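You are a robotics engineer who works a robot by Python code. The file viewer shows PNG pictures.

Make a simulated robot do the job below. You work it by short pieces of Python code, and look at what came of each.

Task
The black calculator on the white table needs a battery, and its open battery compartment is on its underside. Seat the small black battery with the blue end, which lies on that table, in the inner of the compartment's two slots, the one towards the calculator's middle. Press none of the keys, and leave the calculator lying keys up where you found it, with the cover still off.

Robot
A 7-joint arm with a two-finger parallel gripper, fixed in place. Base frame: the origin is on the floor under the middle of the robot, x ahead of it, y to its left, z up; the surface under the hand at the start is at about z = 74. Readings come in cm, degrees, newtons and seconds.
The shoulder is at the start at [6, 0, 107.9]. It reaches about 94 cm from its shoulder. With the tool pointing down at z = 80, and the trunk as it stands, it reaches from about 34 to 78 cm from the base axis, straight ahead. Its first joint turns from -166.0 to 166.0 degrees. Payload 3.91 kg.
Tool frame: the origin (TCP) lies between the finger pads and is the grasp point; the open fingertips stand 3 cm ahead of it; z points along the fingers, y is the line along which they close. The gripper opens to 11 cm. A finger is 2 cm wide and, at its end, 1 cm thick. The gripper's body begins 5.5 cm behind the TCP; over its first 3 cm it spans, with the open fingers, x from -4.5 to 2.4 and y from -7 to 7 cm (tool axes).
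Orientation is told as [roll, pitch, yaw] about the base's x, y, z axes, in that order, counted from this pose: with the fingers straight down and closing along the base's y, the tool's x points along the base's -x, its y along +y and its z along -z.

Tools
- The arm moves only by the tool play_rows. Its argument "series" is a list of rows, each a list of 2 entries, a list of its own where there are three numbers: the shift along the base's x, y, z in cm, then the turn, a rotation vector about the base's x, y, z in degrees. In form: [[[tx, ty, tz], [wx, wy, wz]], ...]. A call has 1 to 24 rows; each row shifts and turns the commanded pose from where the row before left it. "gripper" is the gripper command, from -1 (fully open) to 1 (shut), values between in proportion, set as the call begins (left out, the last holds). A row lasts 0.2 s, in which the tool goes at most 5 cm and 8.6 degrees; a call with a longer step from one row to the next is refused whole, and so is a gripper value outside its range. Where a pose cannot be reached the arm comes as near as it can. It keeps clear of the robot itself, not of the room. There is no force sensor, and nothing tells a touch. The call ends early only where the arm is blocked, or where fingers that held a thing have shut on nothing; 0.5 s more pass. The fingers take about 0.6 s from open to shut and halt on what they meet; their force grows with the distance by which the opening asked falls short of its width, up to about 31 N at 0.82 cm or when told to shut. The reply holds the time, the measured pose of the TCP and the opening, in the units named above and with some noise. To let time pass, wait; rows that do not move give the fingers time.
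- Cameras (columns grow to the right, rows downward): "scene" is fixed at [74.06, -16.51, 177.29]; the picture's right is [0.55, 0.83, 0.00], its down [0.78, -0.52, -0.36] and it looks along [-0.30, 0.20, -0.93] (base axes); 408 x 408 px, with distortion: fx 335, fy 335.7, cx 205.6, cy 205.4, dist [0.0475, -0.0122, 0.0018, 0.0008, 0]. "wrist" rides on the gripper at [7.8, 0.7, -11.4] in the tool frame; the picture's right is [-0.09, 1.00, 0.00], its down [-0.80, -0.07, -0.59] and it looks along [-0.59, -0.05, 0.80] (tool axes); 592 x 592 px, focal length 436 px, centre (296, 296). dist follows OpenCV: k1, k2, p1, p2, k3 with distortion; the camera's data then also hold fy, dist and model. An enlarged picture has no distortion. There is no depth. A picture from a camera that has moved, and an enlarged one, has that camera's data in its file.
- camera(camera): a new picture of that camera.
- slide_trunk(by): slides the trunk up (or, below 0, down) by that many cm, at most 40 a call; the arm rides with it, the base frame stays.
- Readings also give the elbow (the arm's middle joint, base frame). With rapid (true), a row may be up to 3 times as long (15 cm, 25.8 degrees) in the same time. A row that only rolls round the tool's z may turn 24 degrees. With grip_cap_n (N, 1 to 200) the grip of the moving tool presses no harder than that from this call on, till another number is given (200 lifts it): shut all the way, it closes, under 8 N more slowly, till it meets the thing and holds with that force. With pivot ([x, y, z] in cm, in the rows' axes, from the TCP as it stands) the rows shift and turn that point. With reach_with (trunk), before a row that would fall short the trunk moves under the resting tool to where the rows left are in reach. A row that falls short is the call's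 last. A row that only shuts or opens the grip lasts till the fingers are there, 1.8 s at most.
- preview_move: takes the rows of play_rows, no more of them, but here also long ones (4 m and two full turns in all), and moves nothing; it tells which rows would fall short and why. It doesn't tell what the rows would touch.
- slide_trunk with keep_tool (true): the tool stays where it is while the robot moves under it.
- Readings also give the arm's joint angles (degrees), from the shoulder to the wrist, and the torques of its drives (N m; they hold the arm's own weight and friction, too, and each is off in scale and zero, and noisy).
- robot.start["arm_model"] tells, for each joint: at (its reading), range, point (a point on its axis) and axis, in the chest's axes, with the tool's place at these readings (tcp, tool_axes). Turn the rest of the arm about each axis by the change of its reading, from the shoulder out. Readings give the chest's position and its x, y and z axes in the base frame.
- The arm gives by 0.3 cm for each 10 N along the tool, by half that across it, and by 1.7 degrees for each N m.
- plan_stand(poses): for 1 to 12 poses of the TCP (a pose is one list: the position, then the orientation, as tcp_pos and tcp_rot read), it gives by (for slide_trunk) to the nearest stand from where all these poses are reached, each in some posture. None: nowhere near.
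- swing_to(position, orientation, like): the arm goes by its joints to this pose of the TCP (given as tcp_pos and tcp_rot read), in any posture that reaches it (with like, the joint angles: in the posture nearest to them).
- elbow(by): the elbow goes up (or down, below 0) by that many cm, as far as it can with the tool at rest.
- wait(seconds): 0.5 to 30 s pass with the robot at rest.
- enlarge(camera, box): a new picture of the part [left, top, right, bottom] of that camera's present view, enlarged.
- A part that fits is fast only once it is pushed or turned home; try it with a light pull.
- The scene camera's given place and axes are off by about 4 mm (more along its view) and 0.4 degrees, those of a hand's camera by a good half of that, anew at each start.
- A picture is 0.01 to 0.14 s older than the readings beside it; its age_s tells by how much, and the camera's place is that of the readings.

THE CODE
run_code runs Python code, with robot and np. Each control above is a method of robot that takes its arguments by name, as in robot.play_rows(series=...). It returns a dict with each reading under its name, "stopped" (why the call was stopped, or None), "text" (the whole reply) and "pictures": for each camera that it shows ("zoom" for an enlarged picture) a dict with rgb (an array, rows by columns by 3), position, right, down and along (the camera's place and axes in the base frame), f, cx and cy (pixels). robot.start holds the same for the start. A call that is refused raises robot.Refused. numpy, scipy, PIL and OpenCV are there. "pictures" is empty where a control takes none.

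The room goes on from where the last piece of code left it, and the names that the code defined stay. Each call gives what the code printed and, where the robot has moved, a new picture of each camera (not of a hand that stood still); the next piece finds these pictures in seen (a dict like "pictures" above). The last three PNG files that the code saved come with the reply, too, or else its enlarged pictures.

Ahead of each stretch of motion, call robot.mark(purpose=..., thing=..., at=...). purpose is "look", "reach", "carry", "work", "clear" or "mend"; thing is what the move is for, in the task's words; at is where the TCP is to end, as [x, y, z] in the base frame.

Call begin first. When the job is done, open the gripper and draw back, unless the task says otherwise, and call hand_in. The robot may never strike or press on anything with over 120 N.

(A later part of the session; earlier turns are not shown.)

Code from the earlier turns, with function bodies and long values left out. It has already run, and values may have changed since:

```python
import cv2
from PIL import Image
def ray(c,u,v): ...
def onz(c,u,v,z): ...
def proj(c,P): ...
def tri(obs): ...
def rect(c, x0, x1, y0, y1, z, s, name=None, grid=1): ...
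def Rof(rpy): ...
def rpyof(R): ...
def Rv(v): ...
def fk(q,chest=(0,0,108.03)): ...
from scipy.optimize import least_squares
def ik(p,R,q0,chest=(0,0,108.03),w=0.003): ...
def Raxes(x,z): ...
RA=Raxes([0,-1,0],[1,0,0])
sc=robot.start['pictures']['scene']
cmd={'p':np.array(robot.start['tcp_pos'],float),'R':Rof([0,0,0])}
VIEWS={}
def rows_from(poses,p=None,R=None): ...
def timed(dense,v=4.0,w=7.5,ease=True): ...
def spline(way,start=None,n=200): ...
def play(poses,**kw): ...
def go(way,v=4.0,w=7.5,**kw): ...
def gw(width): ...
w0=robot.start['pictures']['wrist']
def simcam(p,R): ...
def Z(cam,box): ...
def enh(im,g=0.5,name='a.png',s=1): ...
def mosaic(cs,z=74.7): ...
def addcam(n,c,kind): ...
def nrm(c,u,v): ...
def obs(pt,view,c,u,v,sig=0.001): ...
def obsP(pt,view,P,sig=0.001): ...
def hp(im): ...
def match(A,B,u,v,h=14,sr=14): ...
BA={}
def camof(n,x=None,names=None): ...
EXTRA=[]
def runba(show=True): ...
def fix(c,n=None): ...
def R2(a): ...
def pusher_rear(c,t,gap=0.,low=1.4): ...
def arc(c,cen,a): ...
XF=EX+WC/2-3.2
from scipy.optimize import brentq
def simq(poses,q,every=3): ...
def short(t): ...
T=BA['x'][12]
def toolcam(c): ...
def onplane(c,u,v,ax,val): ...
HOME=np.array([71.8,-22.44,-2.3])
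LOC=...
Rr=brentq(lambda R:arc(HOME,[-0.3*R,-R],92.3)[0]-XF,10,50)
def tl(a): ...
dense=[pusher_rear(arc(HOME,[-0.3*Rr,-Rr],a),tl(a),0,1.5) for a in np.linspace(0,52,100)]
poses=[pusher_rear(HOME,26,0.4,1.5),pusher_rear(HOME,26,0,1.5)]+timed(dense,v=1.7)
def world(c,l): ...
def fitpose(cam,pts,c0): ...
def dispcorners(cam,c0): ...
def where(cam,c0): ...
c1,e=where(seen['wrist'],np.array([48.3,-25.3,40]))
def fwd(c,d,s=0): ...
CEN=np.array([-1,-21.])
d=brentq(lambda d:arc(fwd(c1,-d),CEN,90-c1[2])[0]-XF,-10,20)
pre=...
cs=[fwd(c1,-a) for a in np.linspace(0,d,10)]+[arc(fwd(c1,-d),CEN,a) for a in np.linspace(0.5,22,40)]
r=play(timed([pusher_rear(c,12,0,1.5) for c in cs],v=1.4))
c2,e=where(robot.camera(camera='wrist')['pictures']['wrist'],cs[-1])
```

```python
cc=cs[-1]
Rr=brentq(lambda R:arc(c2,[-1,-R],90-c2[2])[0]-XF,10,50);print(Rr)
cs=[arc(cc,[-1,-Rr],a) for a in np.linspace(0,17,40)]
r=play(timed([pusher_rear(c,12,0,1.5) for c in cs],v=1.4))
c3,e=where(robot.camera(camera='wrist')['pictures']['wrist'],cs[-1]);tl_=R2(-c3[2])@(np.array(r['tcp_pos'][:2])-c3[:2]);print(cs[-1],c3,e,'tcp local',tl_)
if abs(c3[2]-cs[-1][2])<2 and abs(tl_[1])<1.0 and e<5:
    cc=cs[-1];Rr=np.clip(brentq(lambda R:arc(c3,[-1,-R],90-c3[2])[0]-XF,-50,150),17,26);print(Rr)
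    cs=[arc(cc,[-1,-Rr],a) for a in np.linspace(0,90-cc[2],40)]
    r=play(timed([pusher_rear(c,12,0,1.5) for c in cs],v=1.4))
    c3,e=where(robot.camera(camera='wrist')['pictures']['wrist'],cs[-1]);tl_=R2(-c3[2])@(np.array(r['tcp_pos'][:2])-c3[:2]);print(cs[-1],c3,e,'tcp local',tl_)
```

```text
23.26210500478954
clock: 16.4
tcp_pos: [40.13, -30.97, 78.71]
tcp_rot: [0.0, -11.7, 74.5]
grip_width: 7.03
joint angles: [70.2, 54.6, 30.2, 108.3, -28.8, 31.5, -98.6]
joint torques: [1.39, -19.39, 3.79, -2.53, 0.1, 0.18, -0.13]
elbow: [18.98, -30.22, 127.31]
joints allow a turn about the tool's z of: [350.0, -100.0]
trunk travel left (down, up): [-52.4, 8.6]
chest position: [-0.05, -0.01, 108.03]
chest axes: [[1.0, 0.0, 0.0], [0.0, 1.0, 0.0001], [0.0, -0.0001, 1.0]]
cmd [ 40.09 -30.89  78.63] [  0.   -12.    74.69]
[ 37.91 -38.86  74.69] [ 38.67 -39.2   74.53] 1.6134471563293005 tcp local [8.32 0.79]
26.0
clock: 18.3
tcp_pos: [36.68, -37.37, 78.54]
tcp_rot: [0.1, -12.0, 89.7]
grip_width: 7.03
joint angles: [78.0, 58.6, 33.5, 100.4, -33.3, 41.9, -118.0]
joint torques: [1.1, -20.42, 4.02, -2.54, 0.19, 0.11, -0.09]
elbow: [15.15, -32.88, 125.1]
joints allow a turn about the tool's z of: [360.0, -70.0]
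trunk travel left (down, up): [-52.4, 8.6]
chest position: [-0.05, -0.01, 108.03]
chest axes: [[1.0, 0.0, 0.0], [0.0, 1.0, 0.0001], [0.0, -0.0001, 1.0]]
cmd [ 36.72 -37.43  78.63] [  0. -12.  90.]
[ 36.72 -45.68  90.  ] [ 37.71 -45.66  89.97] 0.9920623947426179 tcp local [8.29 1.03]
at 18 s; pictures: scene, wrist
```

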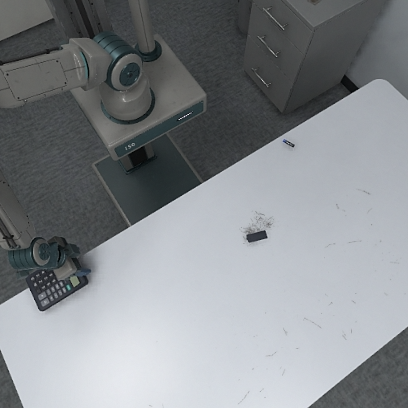

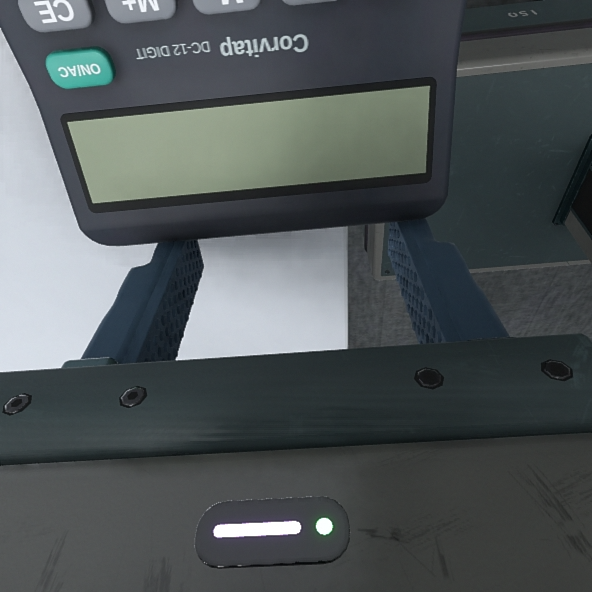

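```python
VIEWS['w4']=seen['wrist'];addcam('w4',VIEWS['w4'],'w');c=fix(VIEWS['w4'],'w4')
print([onz(c,*p,T) for p in [(347.5,230),(347.8,345)]])
z=Z('scene',[20,250,100,330]);VIEWS['s4']=z;print(onz(fix(z),5,217,T))
d=dispcorners(c,c3)
for k,v in d.items():obs(k+'_e','w4',VIEWS['w4'],*v)
q0=np.array(r['joint angles']);pl=np.array([35.5,-35.5,85.]);Rl=Rof([0,-5,90])
q1,e=ik(pl,Rl,q0);print(q1,e)
for like in ([86,78,0,105,-87,-86,-101],[100,78,20,105,-87,-70,-120],[110,80,30,105,-80,-60,-130]):
  for tgt in ([26,-39.1,77.5],):
    q2,e=ik(np.array(tgt),RA,np.array(like,float));print(q2,e)
    for a in np.linspace(0,1,9):
        P,Q,pts=fk(q1+(q2-q1)*a);tips=[P+Q@[sx,sy*4.5,3] for sx in(-1,1) for sy in (-1,1)];print('  ',P,min(t[2] for t in tips).round(1),max(t[0] for t in tips).round(1),pts[3].round())
```

```text
[array([ 34.62, -35.29,  73.99]), array([ 34.62, -26.84,  73.99])]
[ 34.7  -56.3   73.99]
[  77.62   46.04   33.42  111.03  -34.66   37.59 -112.71] 0.0005953601351794115
[ 89.84  77.34  -0.9  106.86 -90.09 -90.88 -94.2 ] 0.00020591725801506197
   [ 35.5 -35.5  85. ] 81.9 40.0 [ 14. -28. 132.]
   [ 35.9  -40.12  81.36] 77.6 40.9 [ 14. -30. 130.]
   [ 35.96 -43.69  78.59] 74.1 41.3 [ 13. -32. 128.]
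   [ 35.68 -45.95  76.64] 71.6 41.1 [ 12. -34. 125.]
   [ 35.01 -46.8   75.43] 70.1 40.4 [ 11. -35. 123.]
   [ 33.85 -46.26  74.92] 69.4 39.0 [ 10. -36. 120.]
   [ 32.04 -44.56  75.11] 69.7 36.7 [  9. -37. 118.]
   [ 29.46 -42.02  75.99] 70.9 33.4 [  7. -37. 115.]
   [ 26.  -39.1  77.5] 73.0 29.0 [  6. -38. 113.]
[102.4   78.52  11.91 106.86 -99.12 -77.66 -93.13] 0.0009111795365564405
   [ 35.5 -35.5  85. ] 81.9 40.0 [ 14. -28. 132.]
   [ 35.47 -40.16  81.61] 77.9 40.4 [ 13. -31. 130.]
   [ 35.22 -43.73  78.98] 74.6 40.5 [ 11. -32. 128.]
   [ 34.74 -46.01  77.07] 72.1 40.2 [  9. -34. 125.]
   [ 34.   -46.91  75.84] 70.5 39.4 [  7. -35. 123.]
   [ 32.88 -46.46  75.29] 69.8 38.1 [  5. -36. 120.]
   [ 31.28 -44.82  75.4 ] 70.0 36.0 [  3. -37. 117.]
   [ 29.02 -42.26  76.16] 71.0 33.0 [  1. -37. 115.]
   [ 26.  -39.1  77.5] 73.0 29.0 [ -1. -37. 112.]
[ 107.46   79.81   17.08  106.86 -103.11  -72.24  -92.03] 0.0014964299374240193
   [ 35.5 -35.5  85. ] 81.9 40.0 [ 14. -28. 132.]
   [ 35.29 -40.14  81.64] 77.9 40.2 [ 13. -31. 130.]
   [ 34.89 -43.68  79.01] 74.6 40.2 [ 11. -33. 127.]
   [ 34.33 -45.94  77.07] 72.1 39.8 [  8. -34. 125.]
   [ 33.55 -46.84  75.82] 70.5 39.0 [  6. -35. 122.]
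   [ 32.46 -46.43  75.26] 69.8 37.7 [  4. -36. 120.]
   [ 30.93 -44.84  75.38] 69.9 35.7 [  1. -37. 117.]
   [ 28.83 -42.3   76.15] 71.0 32.8 [ -2. -37. 114.]
   [ 26.  -39.1  77.5] 73.0 29.0 [ -4. -37. 111.]
at 18 s; pictures: 091_zoom.png
```

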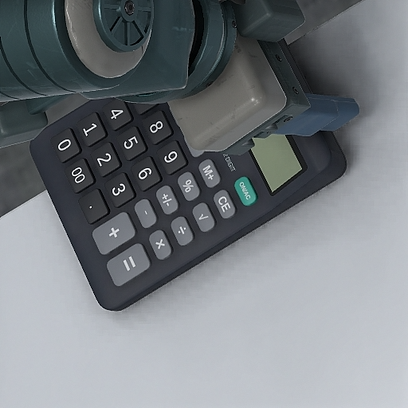

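```python
def boxd(p,lo_,hi_): return np.linalg.norm(np.maximum(0,np.maximum(np.array(lo_)-p,p-np.array(hi_))))
HP=[[sx,sy*4.6,z] for sx in(-1,1) for sy in (-1,1) for z in (3,0,-3)]+[[sx,sy*7,-5.5] for sx in (-4.5,2.4) for sy in (-1,1)]+[[10.5,sy*3,-10] for sy in (-1,1)]
def clear(P,Q,cb=([31.8,-53.3,74],[43.6,-38.1,77.4])): return min(min(boxd(P+Q@h,*cb),boxd(P+Q@h,[34.6,-66,60],[104,90,74])) for h in HP)
for S_,ty in [([30,-35,89],0),([30,-35,89],-20),([29,-36,87],-25),([28,-36,86],-30),([26,-37,85],-25),([25,-37,84],-15)]:
    Rl=Rv([0,ty,0])@Rof([0,0,90]);q1,e=ik(np.array(S_,float),Rl,q0,w=0.003)
    for tgt in ([24,-39.1,79],[24,-39.1,82],[25,-39.1,85]):
        q2,e=ik(np.array(tgt),RA,np.array([100,78,20,105,-87,-70,-120.]))
        print(S_,ty,q1.round(),tgt,q2.round(),round(min(clear(*fk(q1+(q2-q1)*a)[:2]) for a in np.linspace(0,1,15)),1),min(fk(q1+(q2-q1)*a)[0][2] for a in np.linspace(0,1,15)).round(1))
```

```text
[30, -35, 89] 0 [  83.   36.   33.  121.  -36.   33. -114.] [24, -39.1, 79] [ 104.   76.   11.  109. -101.  -79.  -92.] 2.1 78.3
[30, -35, 89] 0 [  83.   36.   33.  121.  -36.   33. -114.] [24, -39.1, 82] [ 105.   72.   11.  112. -100.  -79.  -91.] 2.1 80.5
[30, -35, 89] 0 [  83.   36.   33.  121.  -36.   33. -114.] [25, -39.1, 85] [105.  67.  13. 116. -99. -78. -90.] 1.4 82.4
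[30, -35, 89] -20 [ 103.   39.   46.  128.  -34.   16. -124.] [24, -39.1, 79] [ 104.   76.   11.  109. -101.  -79.  -92.] 1.8 79.0
[30, -35, 89] -20 [ 103.   39.   46.  128.  -34.   16. -124.] [24, -39.1, 82] [ 105.   72.   11.  112. -100.  -79.  -91.] 1.9 82.0
[30, -35, 89] -20 [ 103.   39.   46.  128.  -34.   16. -124.] [25, -39.1, 85] [105.  67.  13. 116. -99. -78. -90.] 2.4 84.8
[29, -36, 87] -25 [ 108.   45.   47.  128.  -37.   12. -126.] [24, -39.1, 79] [ 104.   76.   11.  109. -101.  -79.  -92.] 2.3 79.0
[29, -36, 87] -25 [ 108.   45.   47.  128.  -37.   12. -126.] [24, -39.1, 82] [ 105.   72.   11.  112. -100.  -79.  -91.] 2.4 82.0
[29, -36, 87] -25 [ 108.   45.   47.  128.  -37.   12. -126.] [25, -39.1, 85] [105.  67.  13. 116. -99. -78. -90.] 2.3 84.3
[28, -36, 86] -30 [ 113.   49.   49.  129.  -40.    9. -129.] [24, -39.1, 79] [ 104.   76.   11.  109. -101.  -79.  -92.] 2.7 79.0
[28, -36, 86] -30 [ 113.   49.   49.  129.  -40.    9. -129.] [24, -39.1, 82] [ 105.   72.   11.  112. -100.  -79.  -91.] 2.8 82.0
[28, -36, 86] -30 [ 113.   49.   49.  129.  -40.    9. -129.] [25, -39.1, 85] [105.  67.  13. 116. -99. -78. -90.] 2.5 84.0
[26, -37, 85] -25 [ 111.   48.   45.  128.  -40.   12. -130.] [24, -39.1, 79] [ 104.   76.   11.  109. -101.  -79.  -92.] 3.4 79.0
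[26, -37, 85] -25 [ 111.   48.   45.  128.  -40.   12. -130.] [24, -39.1, 82] [ 105.   72.   11.  112. -100.  -79.  -91.] 3.5 81.6
[26, -37, 85] -25 [ 111.   48.   45.  128.  -40.   12. -130.] [25, -39.1, 85] [105.  67.  13. 116. -99. -78. -90.] 2.9 83.1
[25, -37, 84] -15 [ 100.   43.   36.  127.  -39.   15. -125.] [24, -39.1, 79] [ 104.   76.   11.  109. -101.  -79.  -92.] 3.1 78.7
[25, -37, 84] -15 [ 100.   43.   36.  127.  -39.   15. -125.] [24, -39.1, 82] [ 105.   72.   11.  112. -100.  -79.  -91.] 3.6 80.6
[25, -37, 84] -15 [ 100.   43.   36.  127.  -39.   15. -125.] [25, -39.1, 85] [105.  67.  13. 116. -99. -78. -90.] 2.9 81.9
at 18 s; pictures: none, as the robot has not moved
```

```python
robot.mark(purpose='reach',thing='the black calculator',at=[31.3,-39.1,75.7])
way=[((36.5,-36.2,80.5),Rof([0,-10,90])),((32.5,-36,84.5),Rv([0,-5,0])@Rof([0,-5,90])),((26,-36.5,85),Rv([0,-15,0])@Rof([0,0,90]))]
print(robot.preview_move(series=rows_from([(np.array(a),b) for a,b in way]))['text'])
r=go(way,v=3.0)
q1=np.array(r['joint angles']);tgt=np.array([24.5,-39.1,79.])
q2,e=ik(tgt,RA,np.array([96,78,12,105,-90,-78,-105.]))
cl=min(clear(*fk(q1+(q2-q1)*a)[:2]) for a in np.linspace(0,1,15));print(q2,cl)
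def swing(p,R,like):
    r=robot.swing_to(position=[float(a) for a in p],orientation=[float(a) for a in rpyof(R)],like=[float(a) for a in like]);cmd['p'],cmd['R']=np.array(p,float),R;print(r['text']);return r
if cl>2.5:
    r=swing(tgt,RA,q2)
```

```text
every row is in reach
clock: 20.1
tcp_pos: [25.92, -36.43, 85.18]
tcp_rot: [-15.0, -0.1, 89.8]
grip_width: 7.03
joint angles: [99.8, 41.7, 37.5, 126.9, -37.7, 16.0, -124.7]
joint torques: [1.28, -16.16, 3.51, -1.95, 0.1, -0.06, -0.09]
elbow: [3.5, -27.51, 134.48]
joints allow a turn about the tool's z of: [360.0, -80.0]
trunk travel left (down, up): [-52.4, 8.6]
chest position: [-0.08, 0.0, 108.03]
chest axes: [[1.0, -0.0001, 0.0003], [0.0001, 1.0, 0.0], [-0.0003, 0.0, 1.0]]
cmd [ 26.  -36.5  85. ] [-15.   0.  90.]
[ 99.67  75.47   6.94 108.7  -97.48 -82.81 -93.13] 2.8020062001413195
clock: 22.9
tcp_pos: [24.46, -39.14, 79.02]
tcp_rot: [-90.0, 0.0, 90.2]
grip_width: 7.03
joint angles: [98.9, 75.0, 6.1, 108.9, -97.1, -83.5, -93.0]
joint torques: [1.52, -19.53, 1.74, 1.36, 0.07, -0.88, -0.15]
elbow: [0.62, -37.35, 114.12]
trunk travel left (down, up): [-52.4, 8.6]
chest position: [0.08, 0.01, 107.93]
chest axes: [[1.0, 0.0, 0.0], [0.0, 1.0, 0.0001], [0.0, -0.0001, 1.0]]
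at 23 s; pictures: scene, wrist
```

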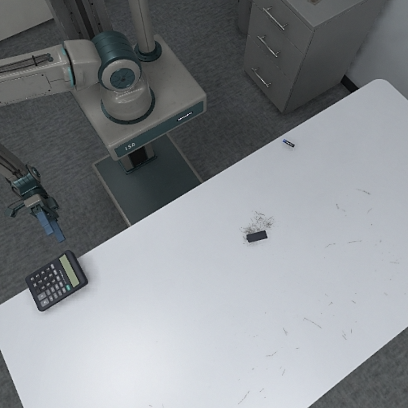

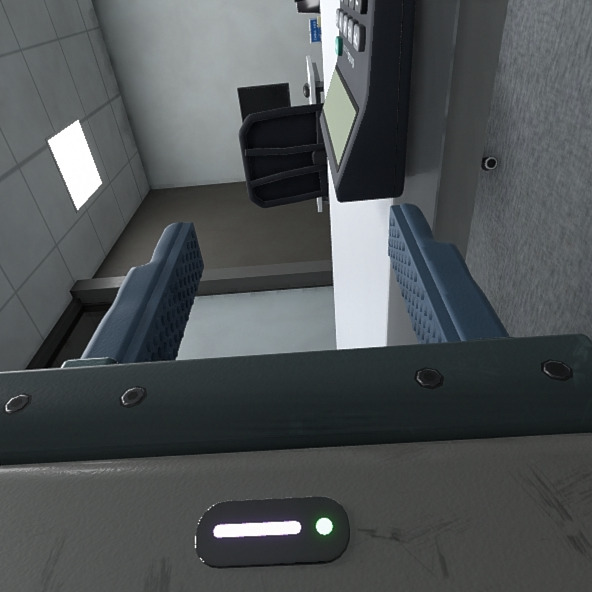

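```python
VIEWS['w5']=seen['wrist'];addcam('w5',VIEWS['w5'],'w')
z5=Z('wrist',[260,0,470,210]);VIEWS['w5z']=z5
zs=Z('scene',[18,242,96,320]);VIEWS['s5']=zs
print(where(zs,c3))
for k,v in dispcorners(fix(zs),c3).items():obs(k+'_e','s',zs,*v,0.0006)
d=dispcorners(fix(z5),c3);print(d)
def rectg(c,o,eu,ev,ur,vr,s,name=None,g=0.6,grid=1):
    us=np.arange(ur[0],ur[1],np.sign(ur[1]-ur[0])/s);vs=np.arange(vr[0],vr[1],np.sign(vr[1]-vr[0])/s);V,U=np.meshgrid(vs,us,indexing='ij')
    P=np.array(o,float)+U[...,None]*np.array(eu,float)+V[...,None]*np.array(ev,float)-c['position'];dd=P@c['along']
    im=cv2.remap(c['rgb'],(c['cx']+c['f']*(P@c['right'])/dd).astype('f4'),(c['cy']+c['f']*(P@c['down'])/dd).astype('f4'),cv2.INTER_CUBIC)
    im=(255*(im/255.)**g).astype('u1');o_=im.copy()
    if grid:
        for a in np.arange(np.ceil(min(ur)),max(ur),grid):
            k=int(round(abs(a-ur[0])*s));cv2.line(o_,(k,0),(k,im.shape[0]),(255,255,0));cv2.putText(im,'%g'%a,(k+1,12),0,.45,(255,0,0))
        for a in np.arange(np.ceil(min(vr)),max(vr),grid):
            k=int(round(abs(a-vr[0])*s));cv2.line(o_,(0,k),(im.shape[1],k),(255,255,0));cv2.putText(im,'%g'%a,(0,k-2),0,.45,(255,0,0))
        im=cv2.addWeighted(im,.8,o_,.2,0)
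    if name:Image.fromarray(im).save(name)
    return im
rectg(fix(z5),[31.86,0,0],[0,1,0],[0,0,1],(-47,-36),(79,72),90,'a.png');enh(z5['rgb'],0.6,'b.png',1.5);enh(zs['rgb'],.8,'c.png',1.5)
```

```text
(array([ 37.49, -45.85,  89.39]), np.float64(0.6422442269901012))
{'dNL': array([270.88, 317.75], dtype=float32), 'dNR': array([211.19, 192.09], dtype=float32), 'dFR': array([177.61, 304.18], dtype=float32), 'dFL': array([219.8 , 467.46], dtype=float32)}
at 23 s; pictures: a.png, b.png, c.png
```

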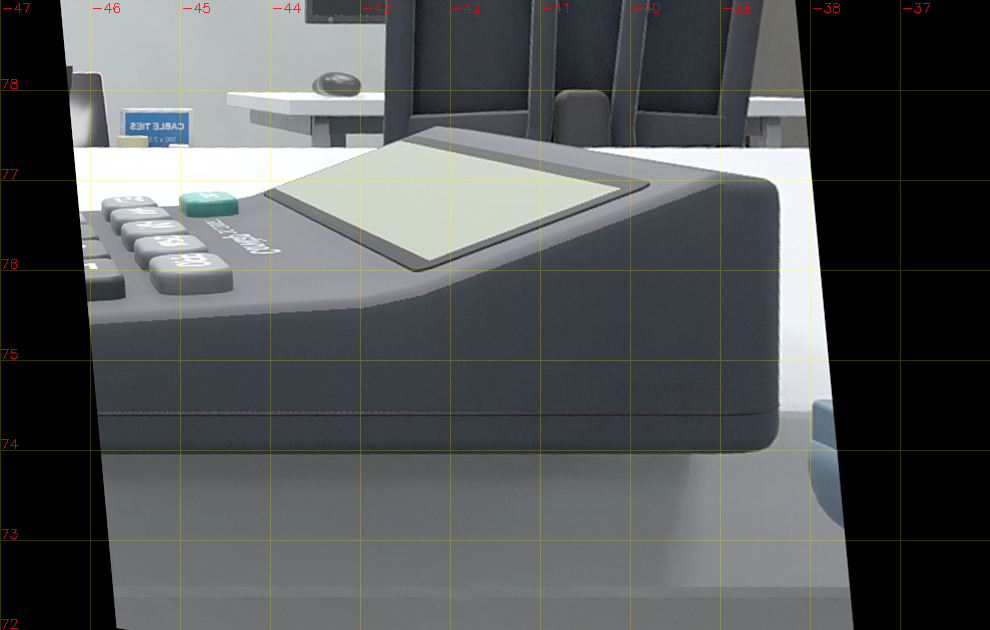

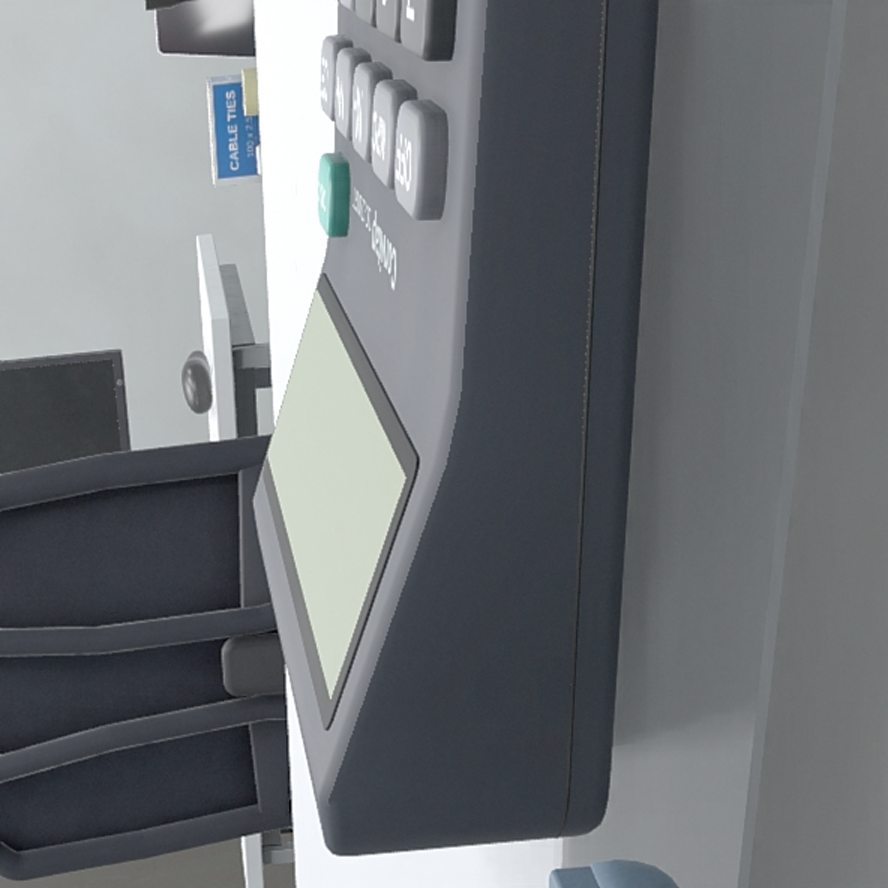

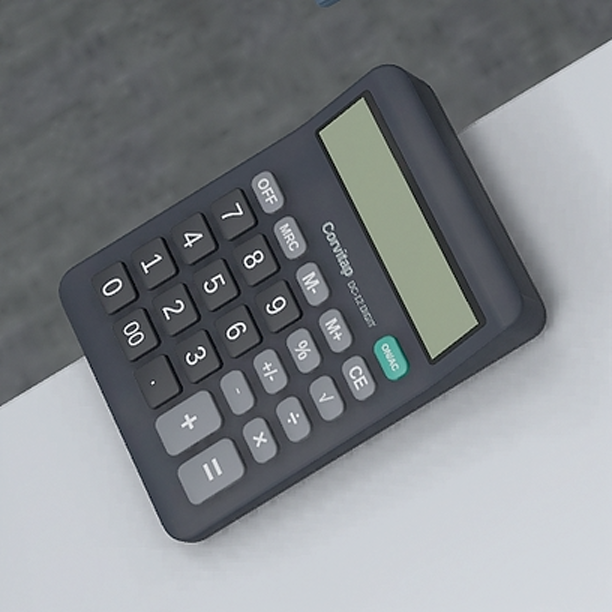

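```python
for k,v in {'dNL':(407.5,476),'dNR':(317,289),'dFR':(267,456),'dFL':(330,700)}.items():obs(k+'_e','w5',z5,v[0]/1.5-.17,v[1]/1.5-.17)
for k,v,w_ in [('OFF',(267,189),(405,160)),('ON',(390,357),(323,194))]:
    obs(k+'_e','s',zs,v[0]/1.5,v[1]/1.5,0.001);obs(k+'_e','w5',z5,w_[0]/1.5,w_[1]/1.5,0.003)
def same(x,names,P):
    ks=['dNL','dNR','dFR','dFL'];e=[(P[k][2]-P[k+'_e'][2])/0.05 for k in ks]
    for s in ('','_e'):e+=[(P['dNL'+s][2]-P['dNR'+s][2])/0.05,(P['dFL'+s][2]-P['dFR'+s][2])/0.05]
    e+=[(np.linalg.norm(P[a]-P[b])-np.linalg.norm(P[a+'_e']-P[b+'_e']))/0.01 for i,a in enumerate(ks) for b in ks[:i]]
    return np.array(e)
EDGE=[('w4',nrm(VIEWS['w4'],347.5,230)),('w4',nrm(VIEWS['w4'],347.8,345)),('s',nrm(zs,3,268)),('s',nrm(zs,405,28.5)),('w0',nrm(w0,5,28.5)),('w5',nrm(z5,374.5,575)),('w5',nrm(VIEWS['w5'],386.5,340))]
def edgex(x,names):
    o=[]
    for n,uv in EDGE:
        p,M=camof(n,x,names);d=M@np.r_[uv,1];o.append((p+d*(x[12]-p[2])/d[2])[0])
    return np.array(o)
def edge(x,names,P):
    o=edgex(x,names);return (o-o[:4].mean())/np.array([.05,.05,.07,.07,.1,.25,.25])
EXTRA[:]=[same,edge];runba();T=BA['x'][12];print(edgex(BA['x'],BA['names']))
RAp=np.array([31.3,-39.1,75.7])
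seq=[(np.array([27,-39.1,76.]),RA),(RAp,RA),(RAp+[0,0,6],RA)]+[(np.array([31.3,-39.1-a/180*6,91.]),Rv([a,0,0])@RA) for a in (30,60,90,120,150)]+[(np.array([31,-45,76]),Rv([a,0,0])@RA) for a in (172,)]+[(np.array([26,-45,76]),Rv([172,0,0])@RA)]
print(robot.preview_move(series=rows_from(seq))['text'])
```

```text
T 73.84 +- 0.10 scene [ 0.25 -0.33  0.12  0.   -0.25  0.28] mount [ 0.11  0.12  0.09 -0.3   0.03 -0.  ] rms 0.36859967927630577
[[ 0.01 -0.03  0.03 -0.02 -0.07 -0.04]
 [ 0.02  0.1  -0.06  0.06 -0.03  0.04]
 [-0.03 -0.05 -0.01 -0.04  0.07  0.04]
 [-0.    0.04  0.02 -0.02  0.04  0.05]
 [-0.02 -0.09 -0.02 -0.    0.05 -0.09]
 [ 0.    0.07  0.03  0.    0.09  0.  ]]
+ [ 66.72 -24.27  75.49] 1.65
0 [ 66.46 -18.03  75.53] 1.69
00 [ 66.43 -20.1   75.45] 1.6
9 [ 71.37 -22.37  75.72] 1.88
= [ 66.67 -26.33  75.51] 1.66
CE [ 72.66 -26.53  75.85] 2.01
OFF [ 72.97 -18.23  75.82] 1.97
OFF_e [ 33.39 -44.72  75.88] 2.04
ON [ 73.99 -26.59  75.97] 2.13
ON_e [ 41.76 -43.46  75.99] 2.15
b+ [36.97 41.25 74.85] 1.01
b- [40.52 42.62 74.96] 1.12
cov0 [57.45 10.   74.4 ] 0.56
cov1 [59.45 16.08 74.09] 0.25
cov2 [62.01 15.22 74.15] 0.31
cov3 [60.    9.14 74.42] 0.57
dFL [ 77.86 -17.46  76.85] 3.01
dFL_e [ 32.51 -39.9   76.82] 2.98
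dFR [ 77.46 -27.67  76.86] 3.02
dFR_e [ 42.71 -39.95  76.88] 3.04
dNL [ 75.67 -17.37  75.99] 2.15
dNL_e [ 32.49 -42.1   75.99] 2.15
dNR [ 75.25 -27.59  76.02] 2.17
dNR_e [ 42.72 -42.16  76.03] 2.19
[34.53 34.54 34.57 34.63 34.6  34.57 34.56]
every row is in reach
at 23 s; pictures: scene, wrist
```

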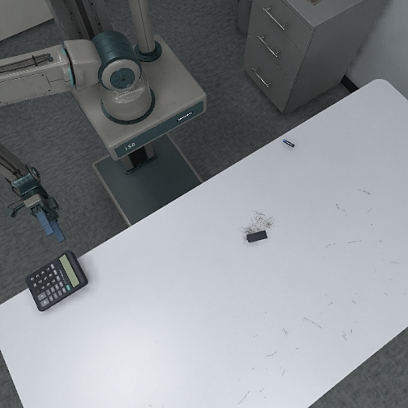

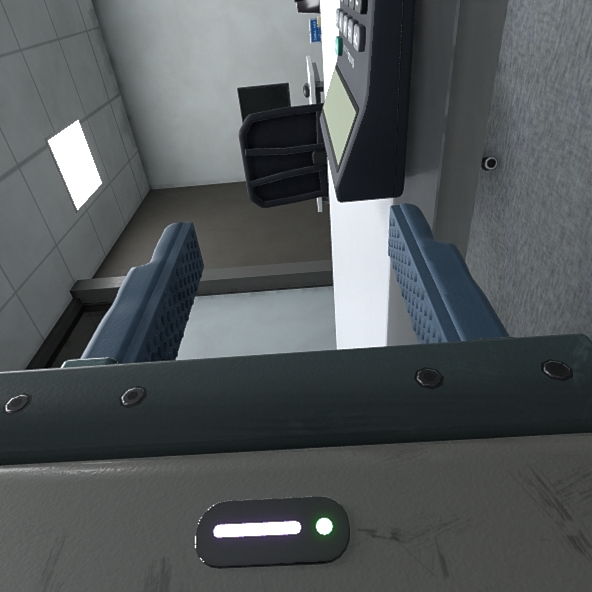

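```python
EX=34.57;HOME=np.array([71.8,-22.34,-2.3])
G1=np.array([31.3,-39.15,75.55])
r=go([((27.3,-39.15,75.9),RA),(G1,RA)],v=1.5,gripper=gw(5.6))
print(fk(r['joint angles'],r['chest position'])[0])
VIEWS['w6']=robot.camera(camera='wrist')['pictures']['wrist']
z6=Z('wrist',[170,80,430,340]);enh(z6['rgb'],0.6,'a.png',1.5);enh(Z('scene',[28,228,96,296])['rgb'],.8,'b.png',1.5)
```

```text
clock: 24.8
tcp_pos: [31.45, -39.06, 75.46]
tcp_rot: [-90.0, 0.0, 90.2]
grip_width: 5.6
joint angles: [93.1, 81.0, 10.5, 103.9, -90.8, -79.5, -94.3]
joint torques: [1.19, -20.55, 2.42, 0.68, 0.09, -0.89, -0.13]
elbow: [4.66, -38.49, 110.47]
joints allow a turn about the tool's z of: [260.0, -80.0]
trunk travel left (down, up): [-52.4, 8.6]
chest position: [0.09, 0.0, 107.93]
chest axes: [[1.0, 0.0, -0.0001], [0.0, 1.0, 0.0002], [0.0001, -0.0002, 1.0]]
cmd [ 31.3  -39.15  75.55] [-90.   0.  90.]
[ 31.52 -39.03  75.57]
at 25 s; pictures: scene, wrist, a.png, b.png
```

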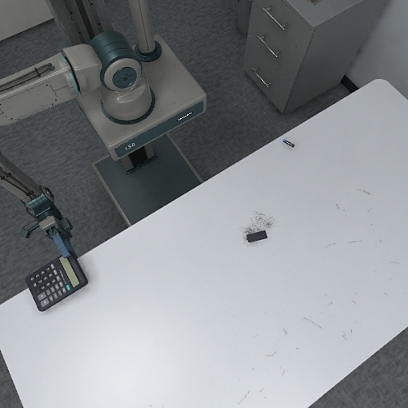

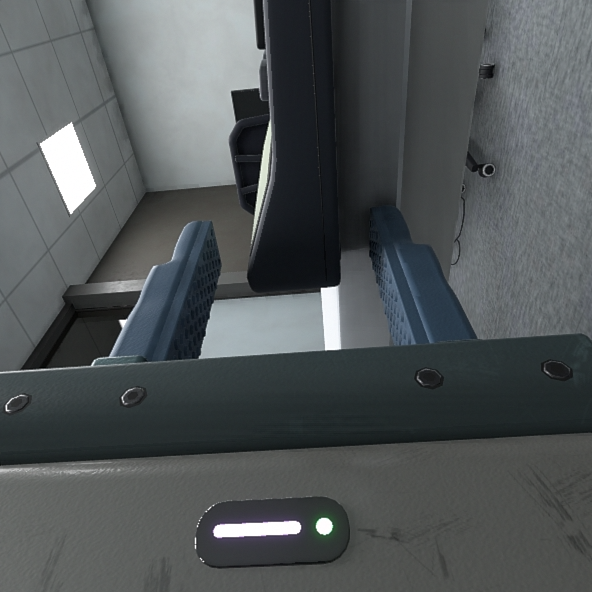

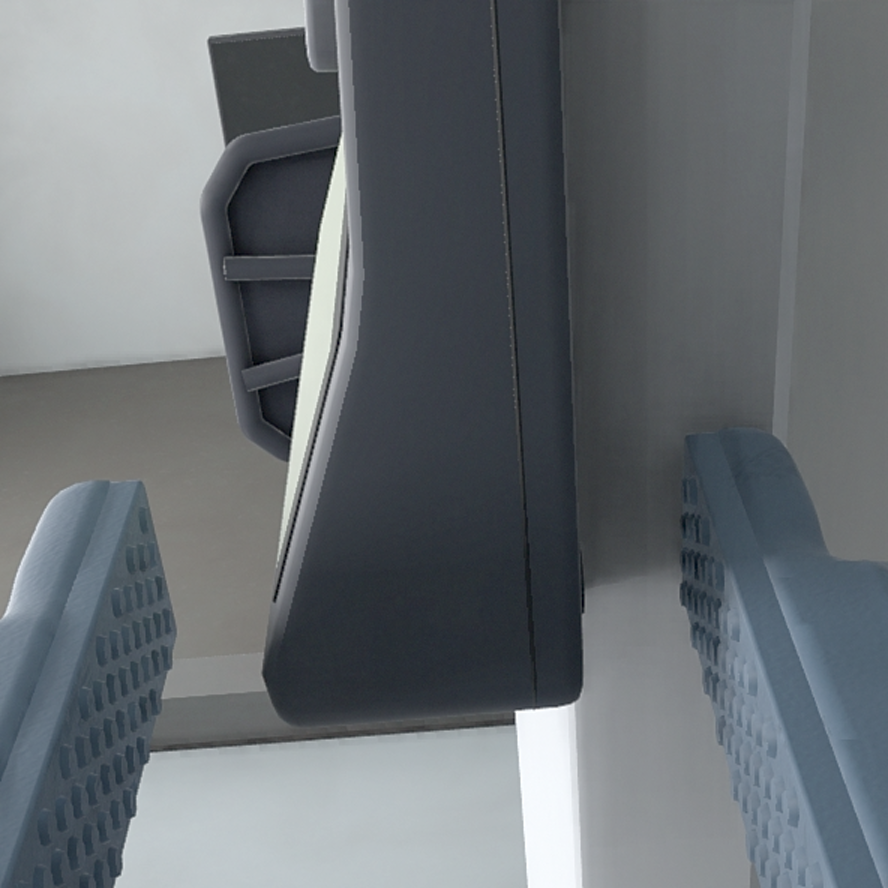

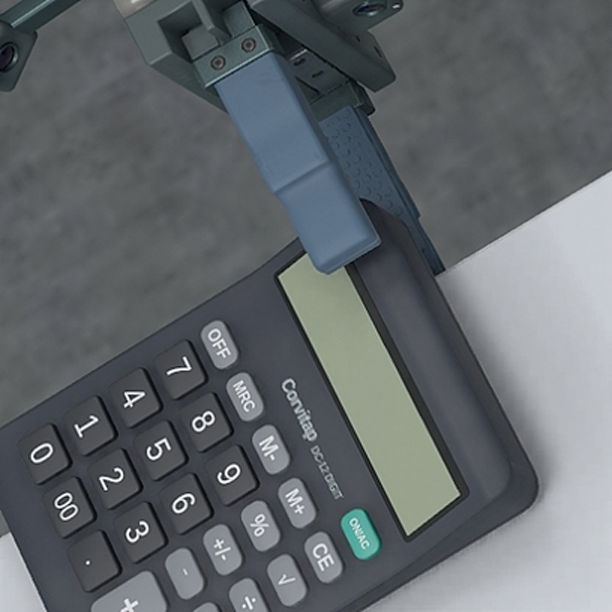

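```python
zs6=Z('scene',[28,228,96,296]);c=fix(zs6)
print([onz(c,u/1.5,v/1.5,78.35) for u,v in [(329,274),(381,243)]],onz(c,446/1.5,270/1.5,T))
tc=toolcam(z6)
print([onplane(tc,u/1.5,v/1.5,1,y) for u,v,y in [(143,481,-2.8),(177,635,-2.8),(686,436,2.8),(680,595,2.8)]])
rectg(tc,[0,0,0.35],[-1,0,0],[0,1,0],(-6,2),(-3,3),100,'a.png');
```

```text
[array([ 34.34, -40.07,  78.35]), array([ 34.34, -38.2 ,  78.35])] [ 34.6  -37.71  73.84]
[array([ 0.99, -2.8 ,  3.03]), array([-0.92, -2.8 ,  2.98]), array([1.45, 2.8 , 2.04]), array([-0.53,  2.8 ,  2.33])]
at 25 s; pictures: a.png
```

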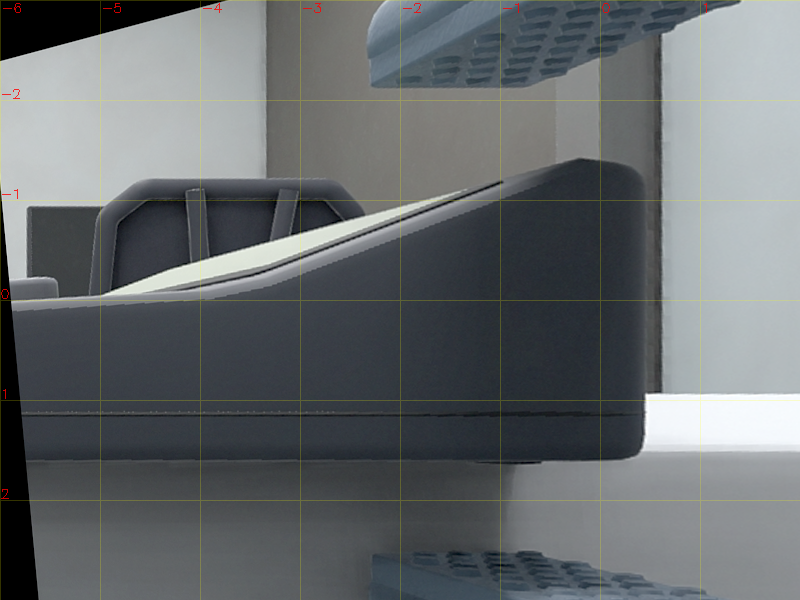

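```python
r=play([(cmd['p'],cmd['R'])],gripper=1,grip_cap_n=31)
z7=Z('wrist',[170,80,430,340]);a=rectg(toolcam(z7),[0,0,0.35],[-1,0,0],[0,1,0],(-6,2),(-3,3),100)
robot.mark(purpose='carry',thing='the black calculator',at=[31.2,-45,75.6])
if 2.7<r['grip_width']<3.5:
    r=go([(G1+[-0.15,0,4],RA)],v=1.5)
    z8=Z('wrist',[170,80,430,340]);b=rectg(toolcam(z8),[0,0,0.35],[-1,0,0],[0,1,0],(-6,2),(-3,3),100);Image.fromarray(np.vstack([a,b])).save('a.png')
```

```text
clock: 25.8
tcp_pos: [31.42, -39.08, 75.46]
tcp_rot: [-90.0, 0.0, 90.2]
grip_width: 3.14
joint angles: [93.2, 81.1, 10.5, 103.8, -90.9, -79.6, -94.3]
joint torques: [1.55, -20.27, 2.32, 0.6, 0.03, -0.92, -0.14]
elbow: [4.68, -38.19, 110.04]
joints allow a turn about the tool's z of: [260.0, -80.0]
trunk travel left (down, up): [-52.4, 8.6]
chest position: [0.08, 0.01, 107.93]
chest axes: [[1.0, 0.0, 0.0], [0.0, 1.0, 0.0001], [0.0, -0.0001, 1.0]]
cmd [ 31.3  -39.15  75.55] [-90.   0.  90.]
clock: 26.9
tcp_pos: [31.21, -39.07, 79.52]
tcp_rot: [-90.1, 0.0, 90.1]
grip_width: 3.14
joint angles: [93.8, 75.0, 10.8, 109.1, -90.4, -79.6, -93.6]
joint torques: [1.09, -20.14, 3.01, 0.29, -0.16, -1.42, -0.12]
elbow: [4.12, -37.48, 114.11]
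joints allow a turn about the tool's z of: [260.0, -80.0]
trunk travel left (down, up): [-52.4, 8.6]
chest position: [0.08, 0.0, 107.93]
chest axes: [[1.0, 0.0, 0.0], [0.0, 1.0, 0.0002], [0.0, -0.0002, 1.0]]
cmd [ 31.15 -39.15  79.55] [-90.   0.  90.]
at 27 s; pictures: scene, wrist, a.png
```

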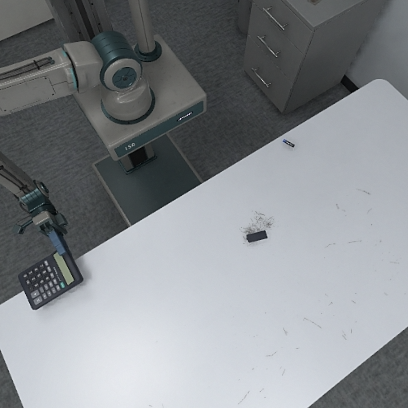

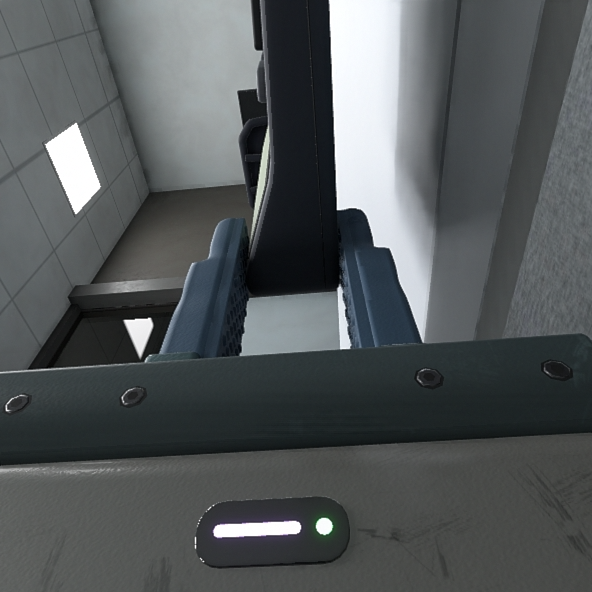

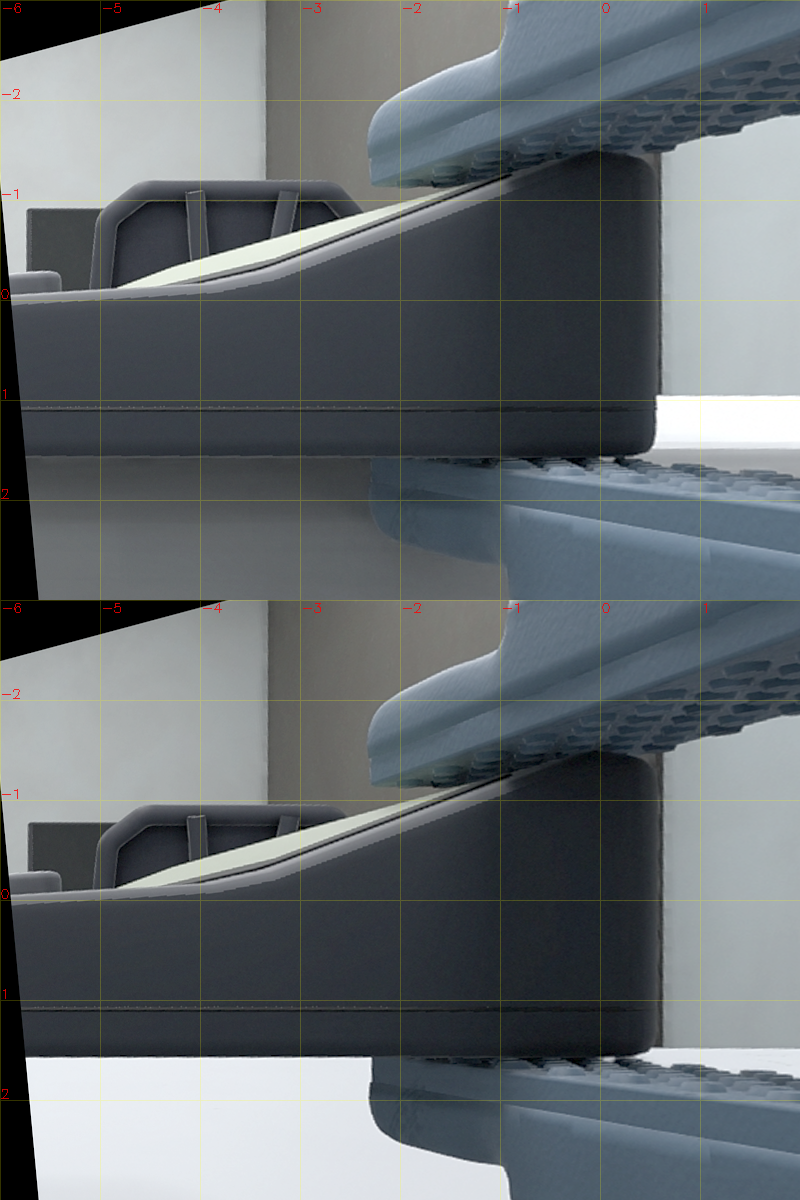

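```python
cE=np.array([37.6,-45.68,89.7]);PG=np.array([31.43,-39.08,75.47])
BODY=np.array([[x,y,z] for y in(-5.85,5.85) for x,z in [(-7.55,0),(-7.55,1.2),(-7.3,1.3),(-6.15,1.6),(6.8,3.2),(7.55,3.1),(7.55,0)]])
BT=np.array([RA.T@(world(cE,b)-PG) for b in BODY])
def lowest(p,R): return (p+BT@R.T)[:,2].min()-T
def flip(a0,a1,y0,y1,h0,h1,x=31.15):
    out=[]
    for s in np.linspace(0,1,120):
        a=a0+(a1-a0)*s;R=Rv([a,0,0])@RA;p=np.array([x,y0+(y1-y0)*(1-np.cos(np.pi*s))/2,0.])
        p[2]=T+1.62+h0+(h1-h0)*s+12.6*np.sin(np.pi*s);out.append((p,R))
    return out
dn=flip(0,173,-39.15,-46,cmd['p'][2]-T-1.62,2.0);poses=timed(dn,v=3,w=8.3);print(len(poses),[round(lowest(*p),1) for p in poses])
print(robot.preview_move(series=rows_from(poses[:24]))['text'])
r=play(poses)
VIEWS['w9']=robot.camera(camera='wrist')['pictures']['wrist']
z9=Z('wrist',[170,80,430,340]);rectg(toolcam(z9),[0,0,0.35],[-1,0,0],[0,1,0],(-6,2),(-3,3),100,'a.png')
u,v=proj(fix(sc),[37.5,-39.5,78]);zs9=Z('scene',[int(u-36),int(v-36),int(u+36),int(v+36)]);enh(zs9['rgb'],.7,'b.png',2)
```

```text
23 [np.float64(4.0), np.float64(3.8), np.float64(3.6), np.float64(3.5), np.float64(3.3), np.float64(3.2), np.float64(3.1), np.float64(3.1), np.float64(3.0), np.float64(3.0), np.float64(3.0), np.float64(3.0), np.float64(2.9), np.float64(2.7), np.float64(2.6), np.float64(2.5), np.float64(2.4), np.float64(2.3), np.float64(2.3), np.float64(2.3), np.float64(2.3), np.float64(2.1), np.float64(2.1)]
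every row is in reach
clock: 32.0
tcp_pos: [31.17, -46.02, 77.61]
tcp_rot: [90.0, -7.2, -90.0]
grip_width: 3.14
joint angles: [93.2, 79.5, 10.7, 94.0, -92.4, -79.7, 89.9]
joint torques: [0.83, -22.82, 2.95, -0.16, 0.24, -1.18, 0.01]
elbow: [4.86, -38.11, 111.32]
joints allow a turn about the tool's z of: [80.0, -260.0]
trunk travel left (down, up): [-52.4, 8.6]
chest position: [0.01, -0.03, 107.91]
chest axes: [[1.0, 0.0, 0.0], [0.0, 1.0, 0.0003], [0.0, -0.0003, 1.0]]
cmd [ 31.15 -46.    77.46] [ 90.  -7. -90.]
at 32 s; pictures: scene, wrist, a.png, b.png
```

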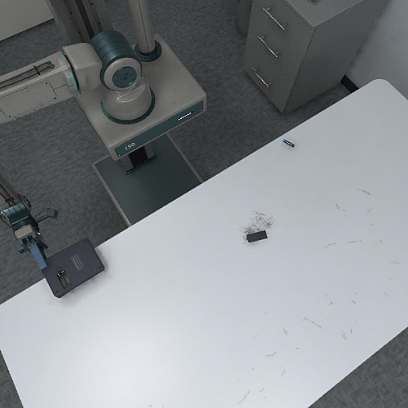

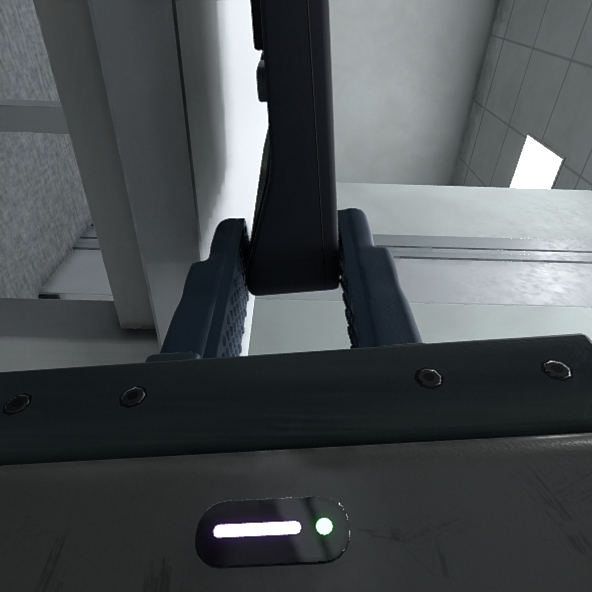

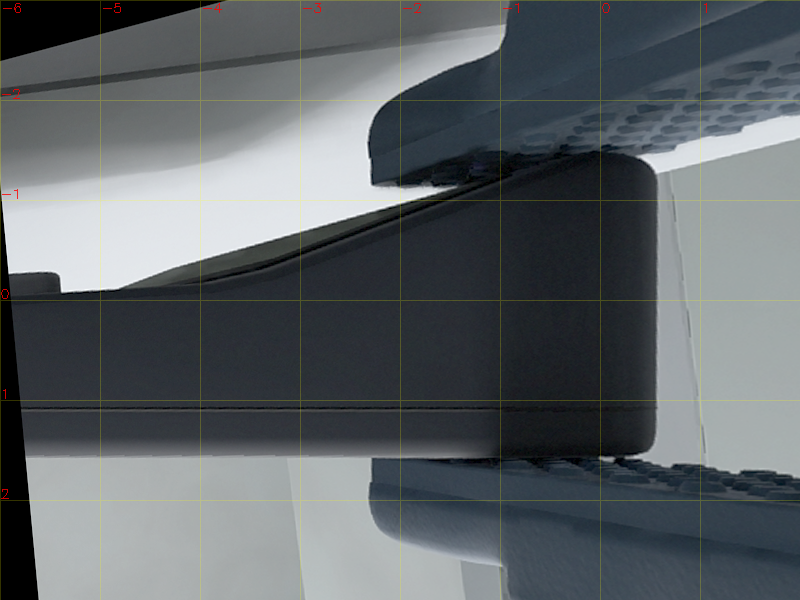

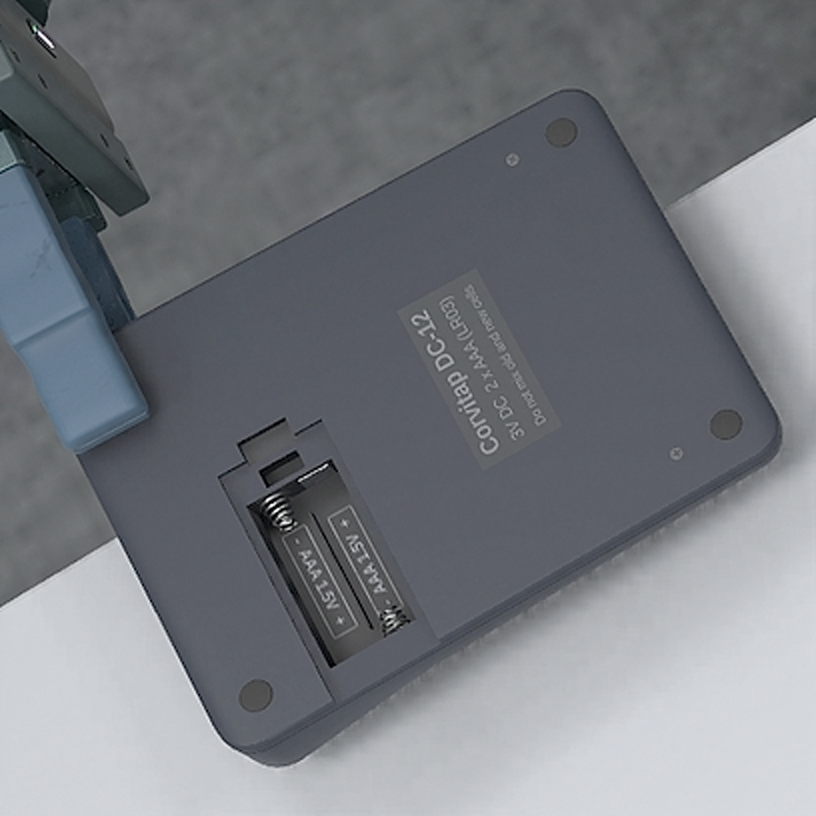

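```python
P_,Q_,_=fk(r['joint angles'],r['chest position']);print(P_,rpyof(Q_))
c=fix(zs9);print([onz(c,u/2,v/2,z) for u,v,z in [(78,455,79.25),(150,418,79.0)]])
RD=Rv([173.4,0,0])@RA;G2=np.array([31.2,-46,75.46])
r=play([(G2+[0,0,h],RD) for h in (1.4,0.8,0.4,0.15,0)])
P_,Q_,_=fk(r['joint angles'],r['chest position']);print(P_,rpyof(Q_))
z10=Z('wrist',[170,80,430,340]);rectg(toolcam(z10),[0,0,0.35],[-1,0,0],[0,1,0],(-6,2),(-3,3),100,'a.png')
rectg(fix(z10),[EX,0,0],[0,-1,0],[0,0,1],(40,49),(78,72),100,'b.png');
```

```text
[ 31.17 -46.04  77.44] [ 90.    -7.1  -90.07]
[array([ 34.22, -46.83,  79.25]), array([ 34.26, -44.98,  79.  ])]
clock: 33.3
tcp_pos: [31.23, -45.92, 75.54]
tcp_rot: [90.7, -6.9, -90.2]
grip_width: 3.14
joint angles: [92.9, 82.7, 10.5, 91.2, -92.5, -80.3, 89.9]
joint torques: [0.24, -20.65, 1.49, -0.59, 0.12, -0.22, 0.02]
elbow: [5.14, -38.12, 109.25]
joints allow a turn about the tool's z of: [80.0, -260.0]
trunk travel left (down, up): [-52.4, 8.6]
chest position: [0.0, -0.0, 107.91]
chest axes: [[1.0, 0.0, 0.0001], [0.0, 1.0, 0.0], [-0.0001, 0.0, 1.0]]
cmd [ 31.2  -46.    75.46] [ 90.   -6.6 -90. ]
[ 31.26 -45.92  75.41] [ 90.49  -6.67 -90.2 ]
at 33 s; pictures: scene, wrist, a.png, b.png
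```

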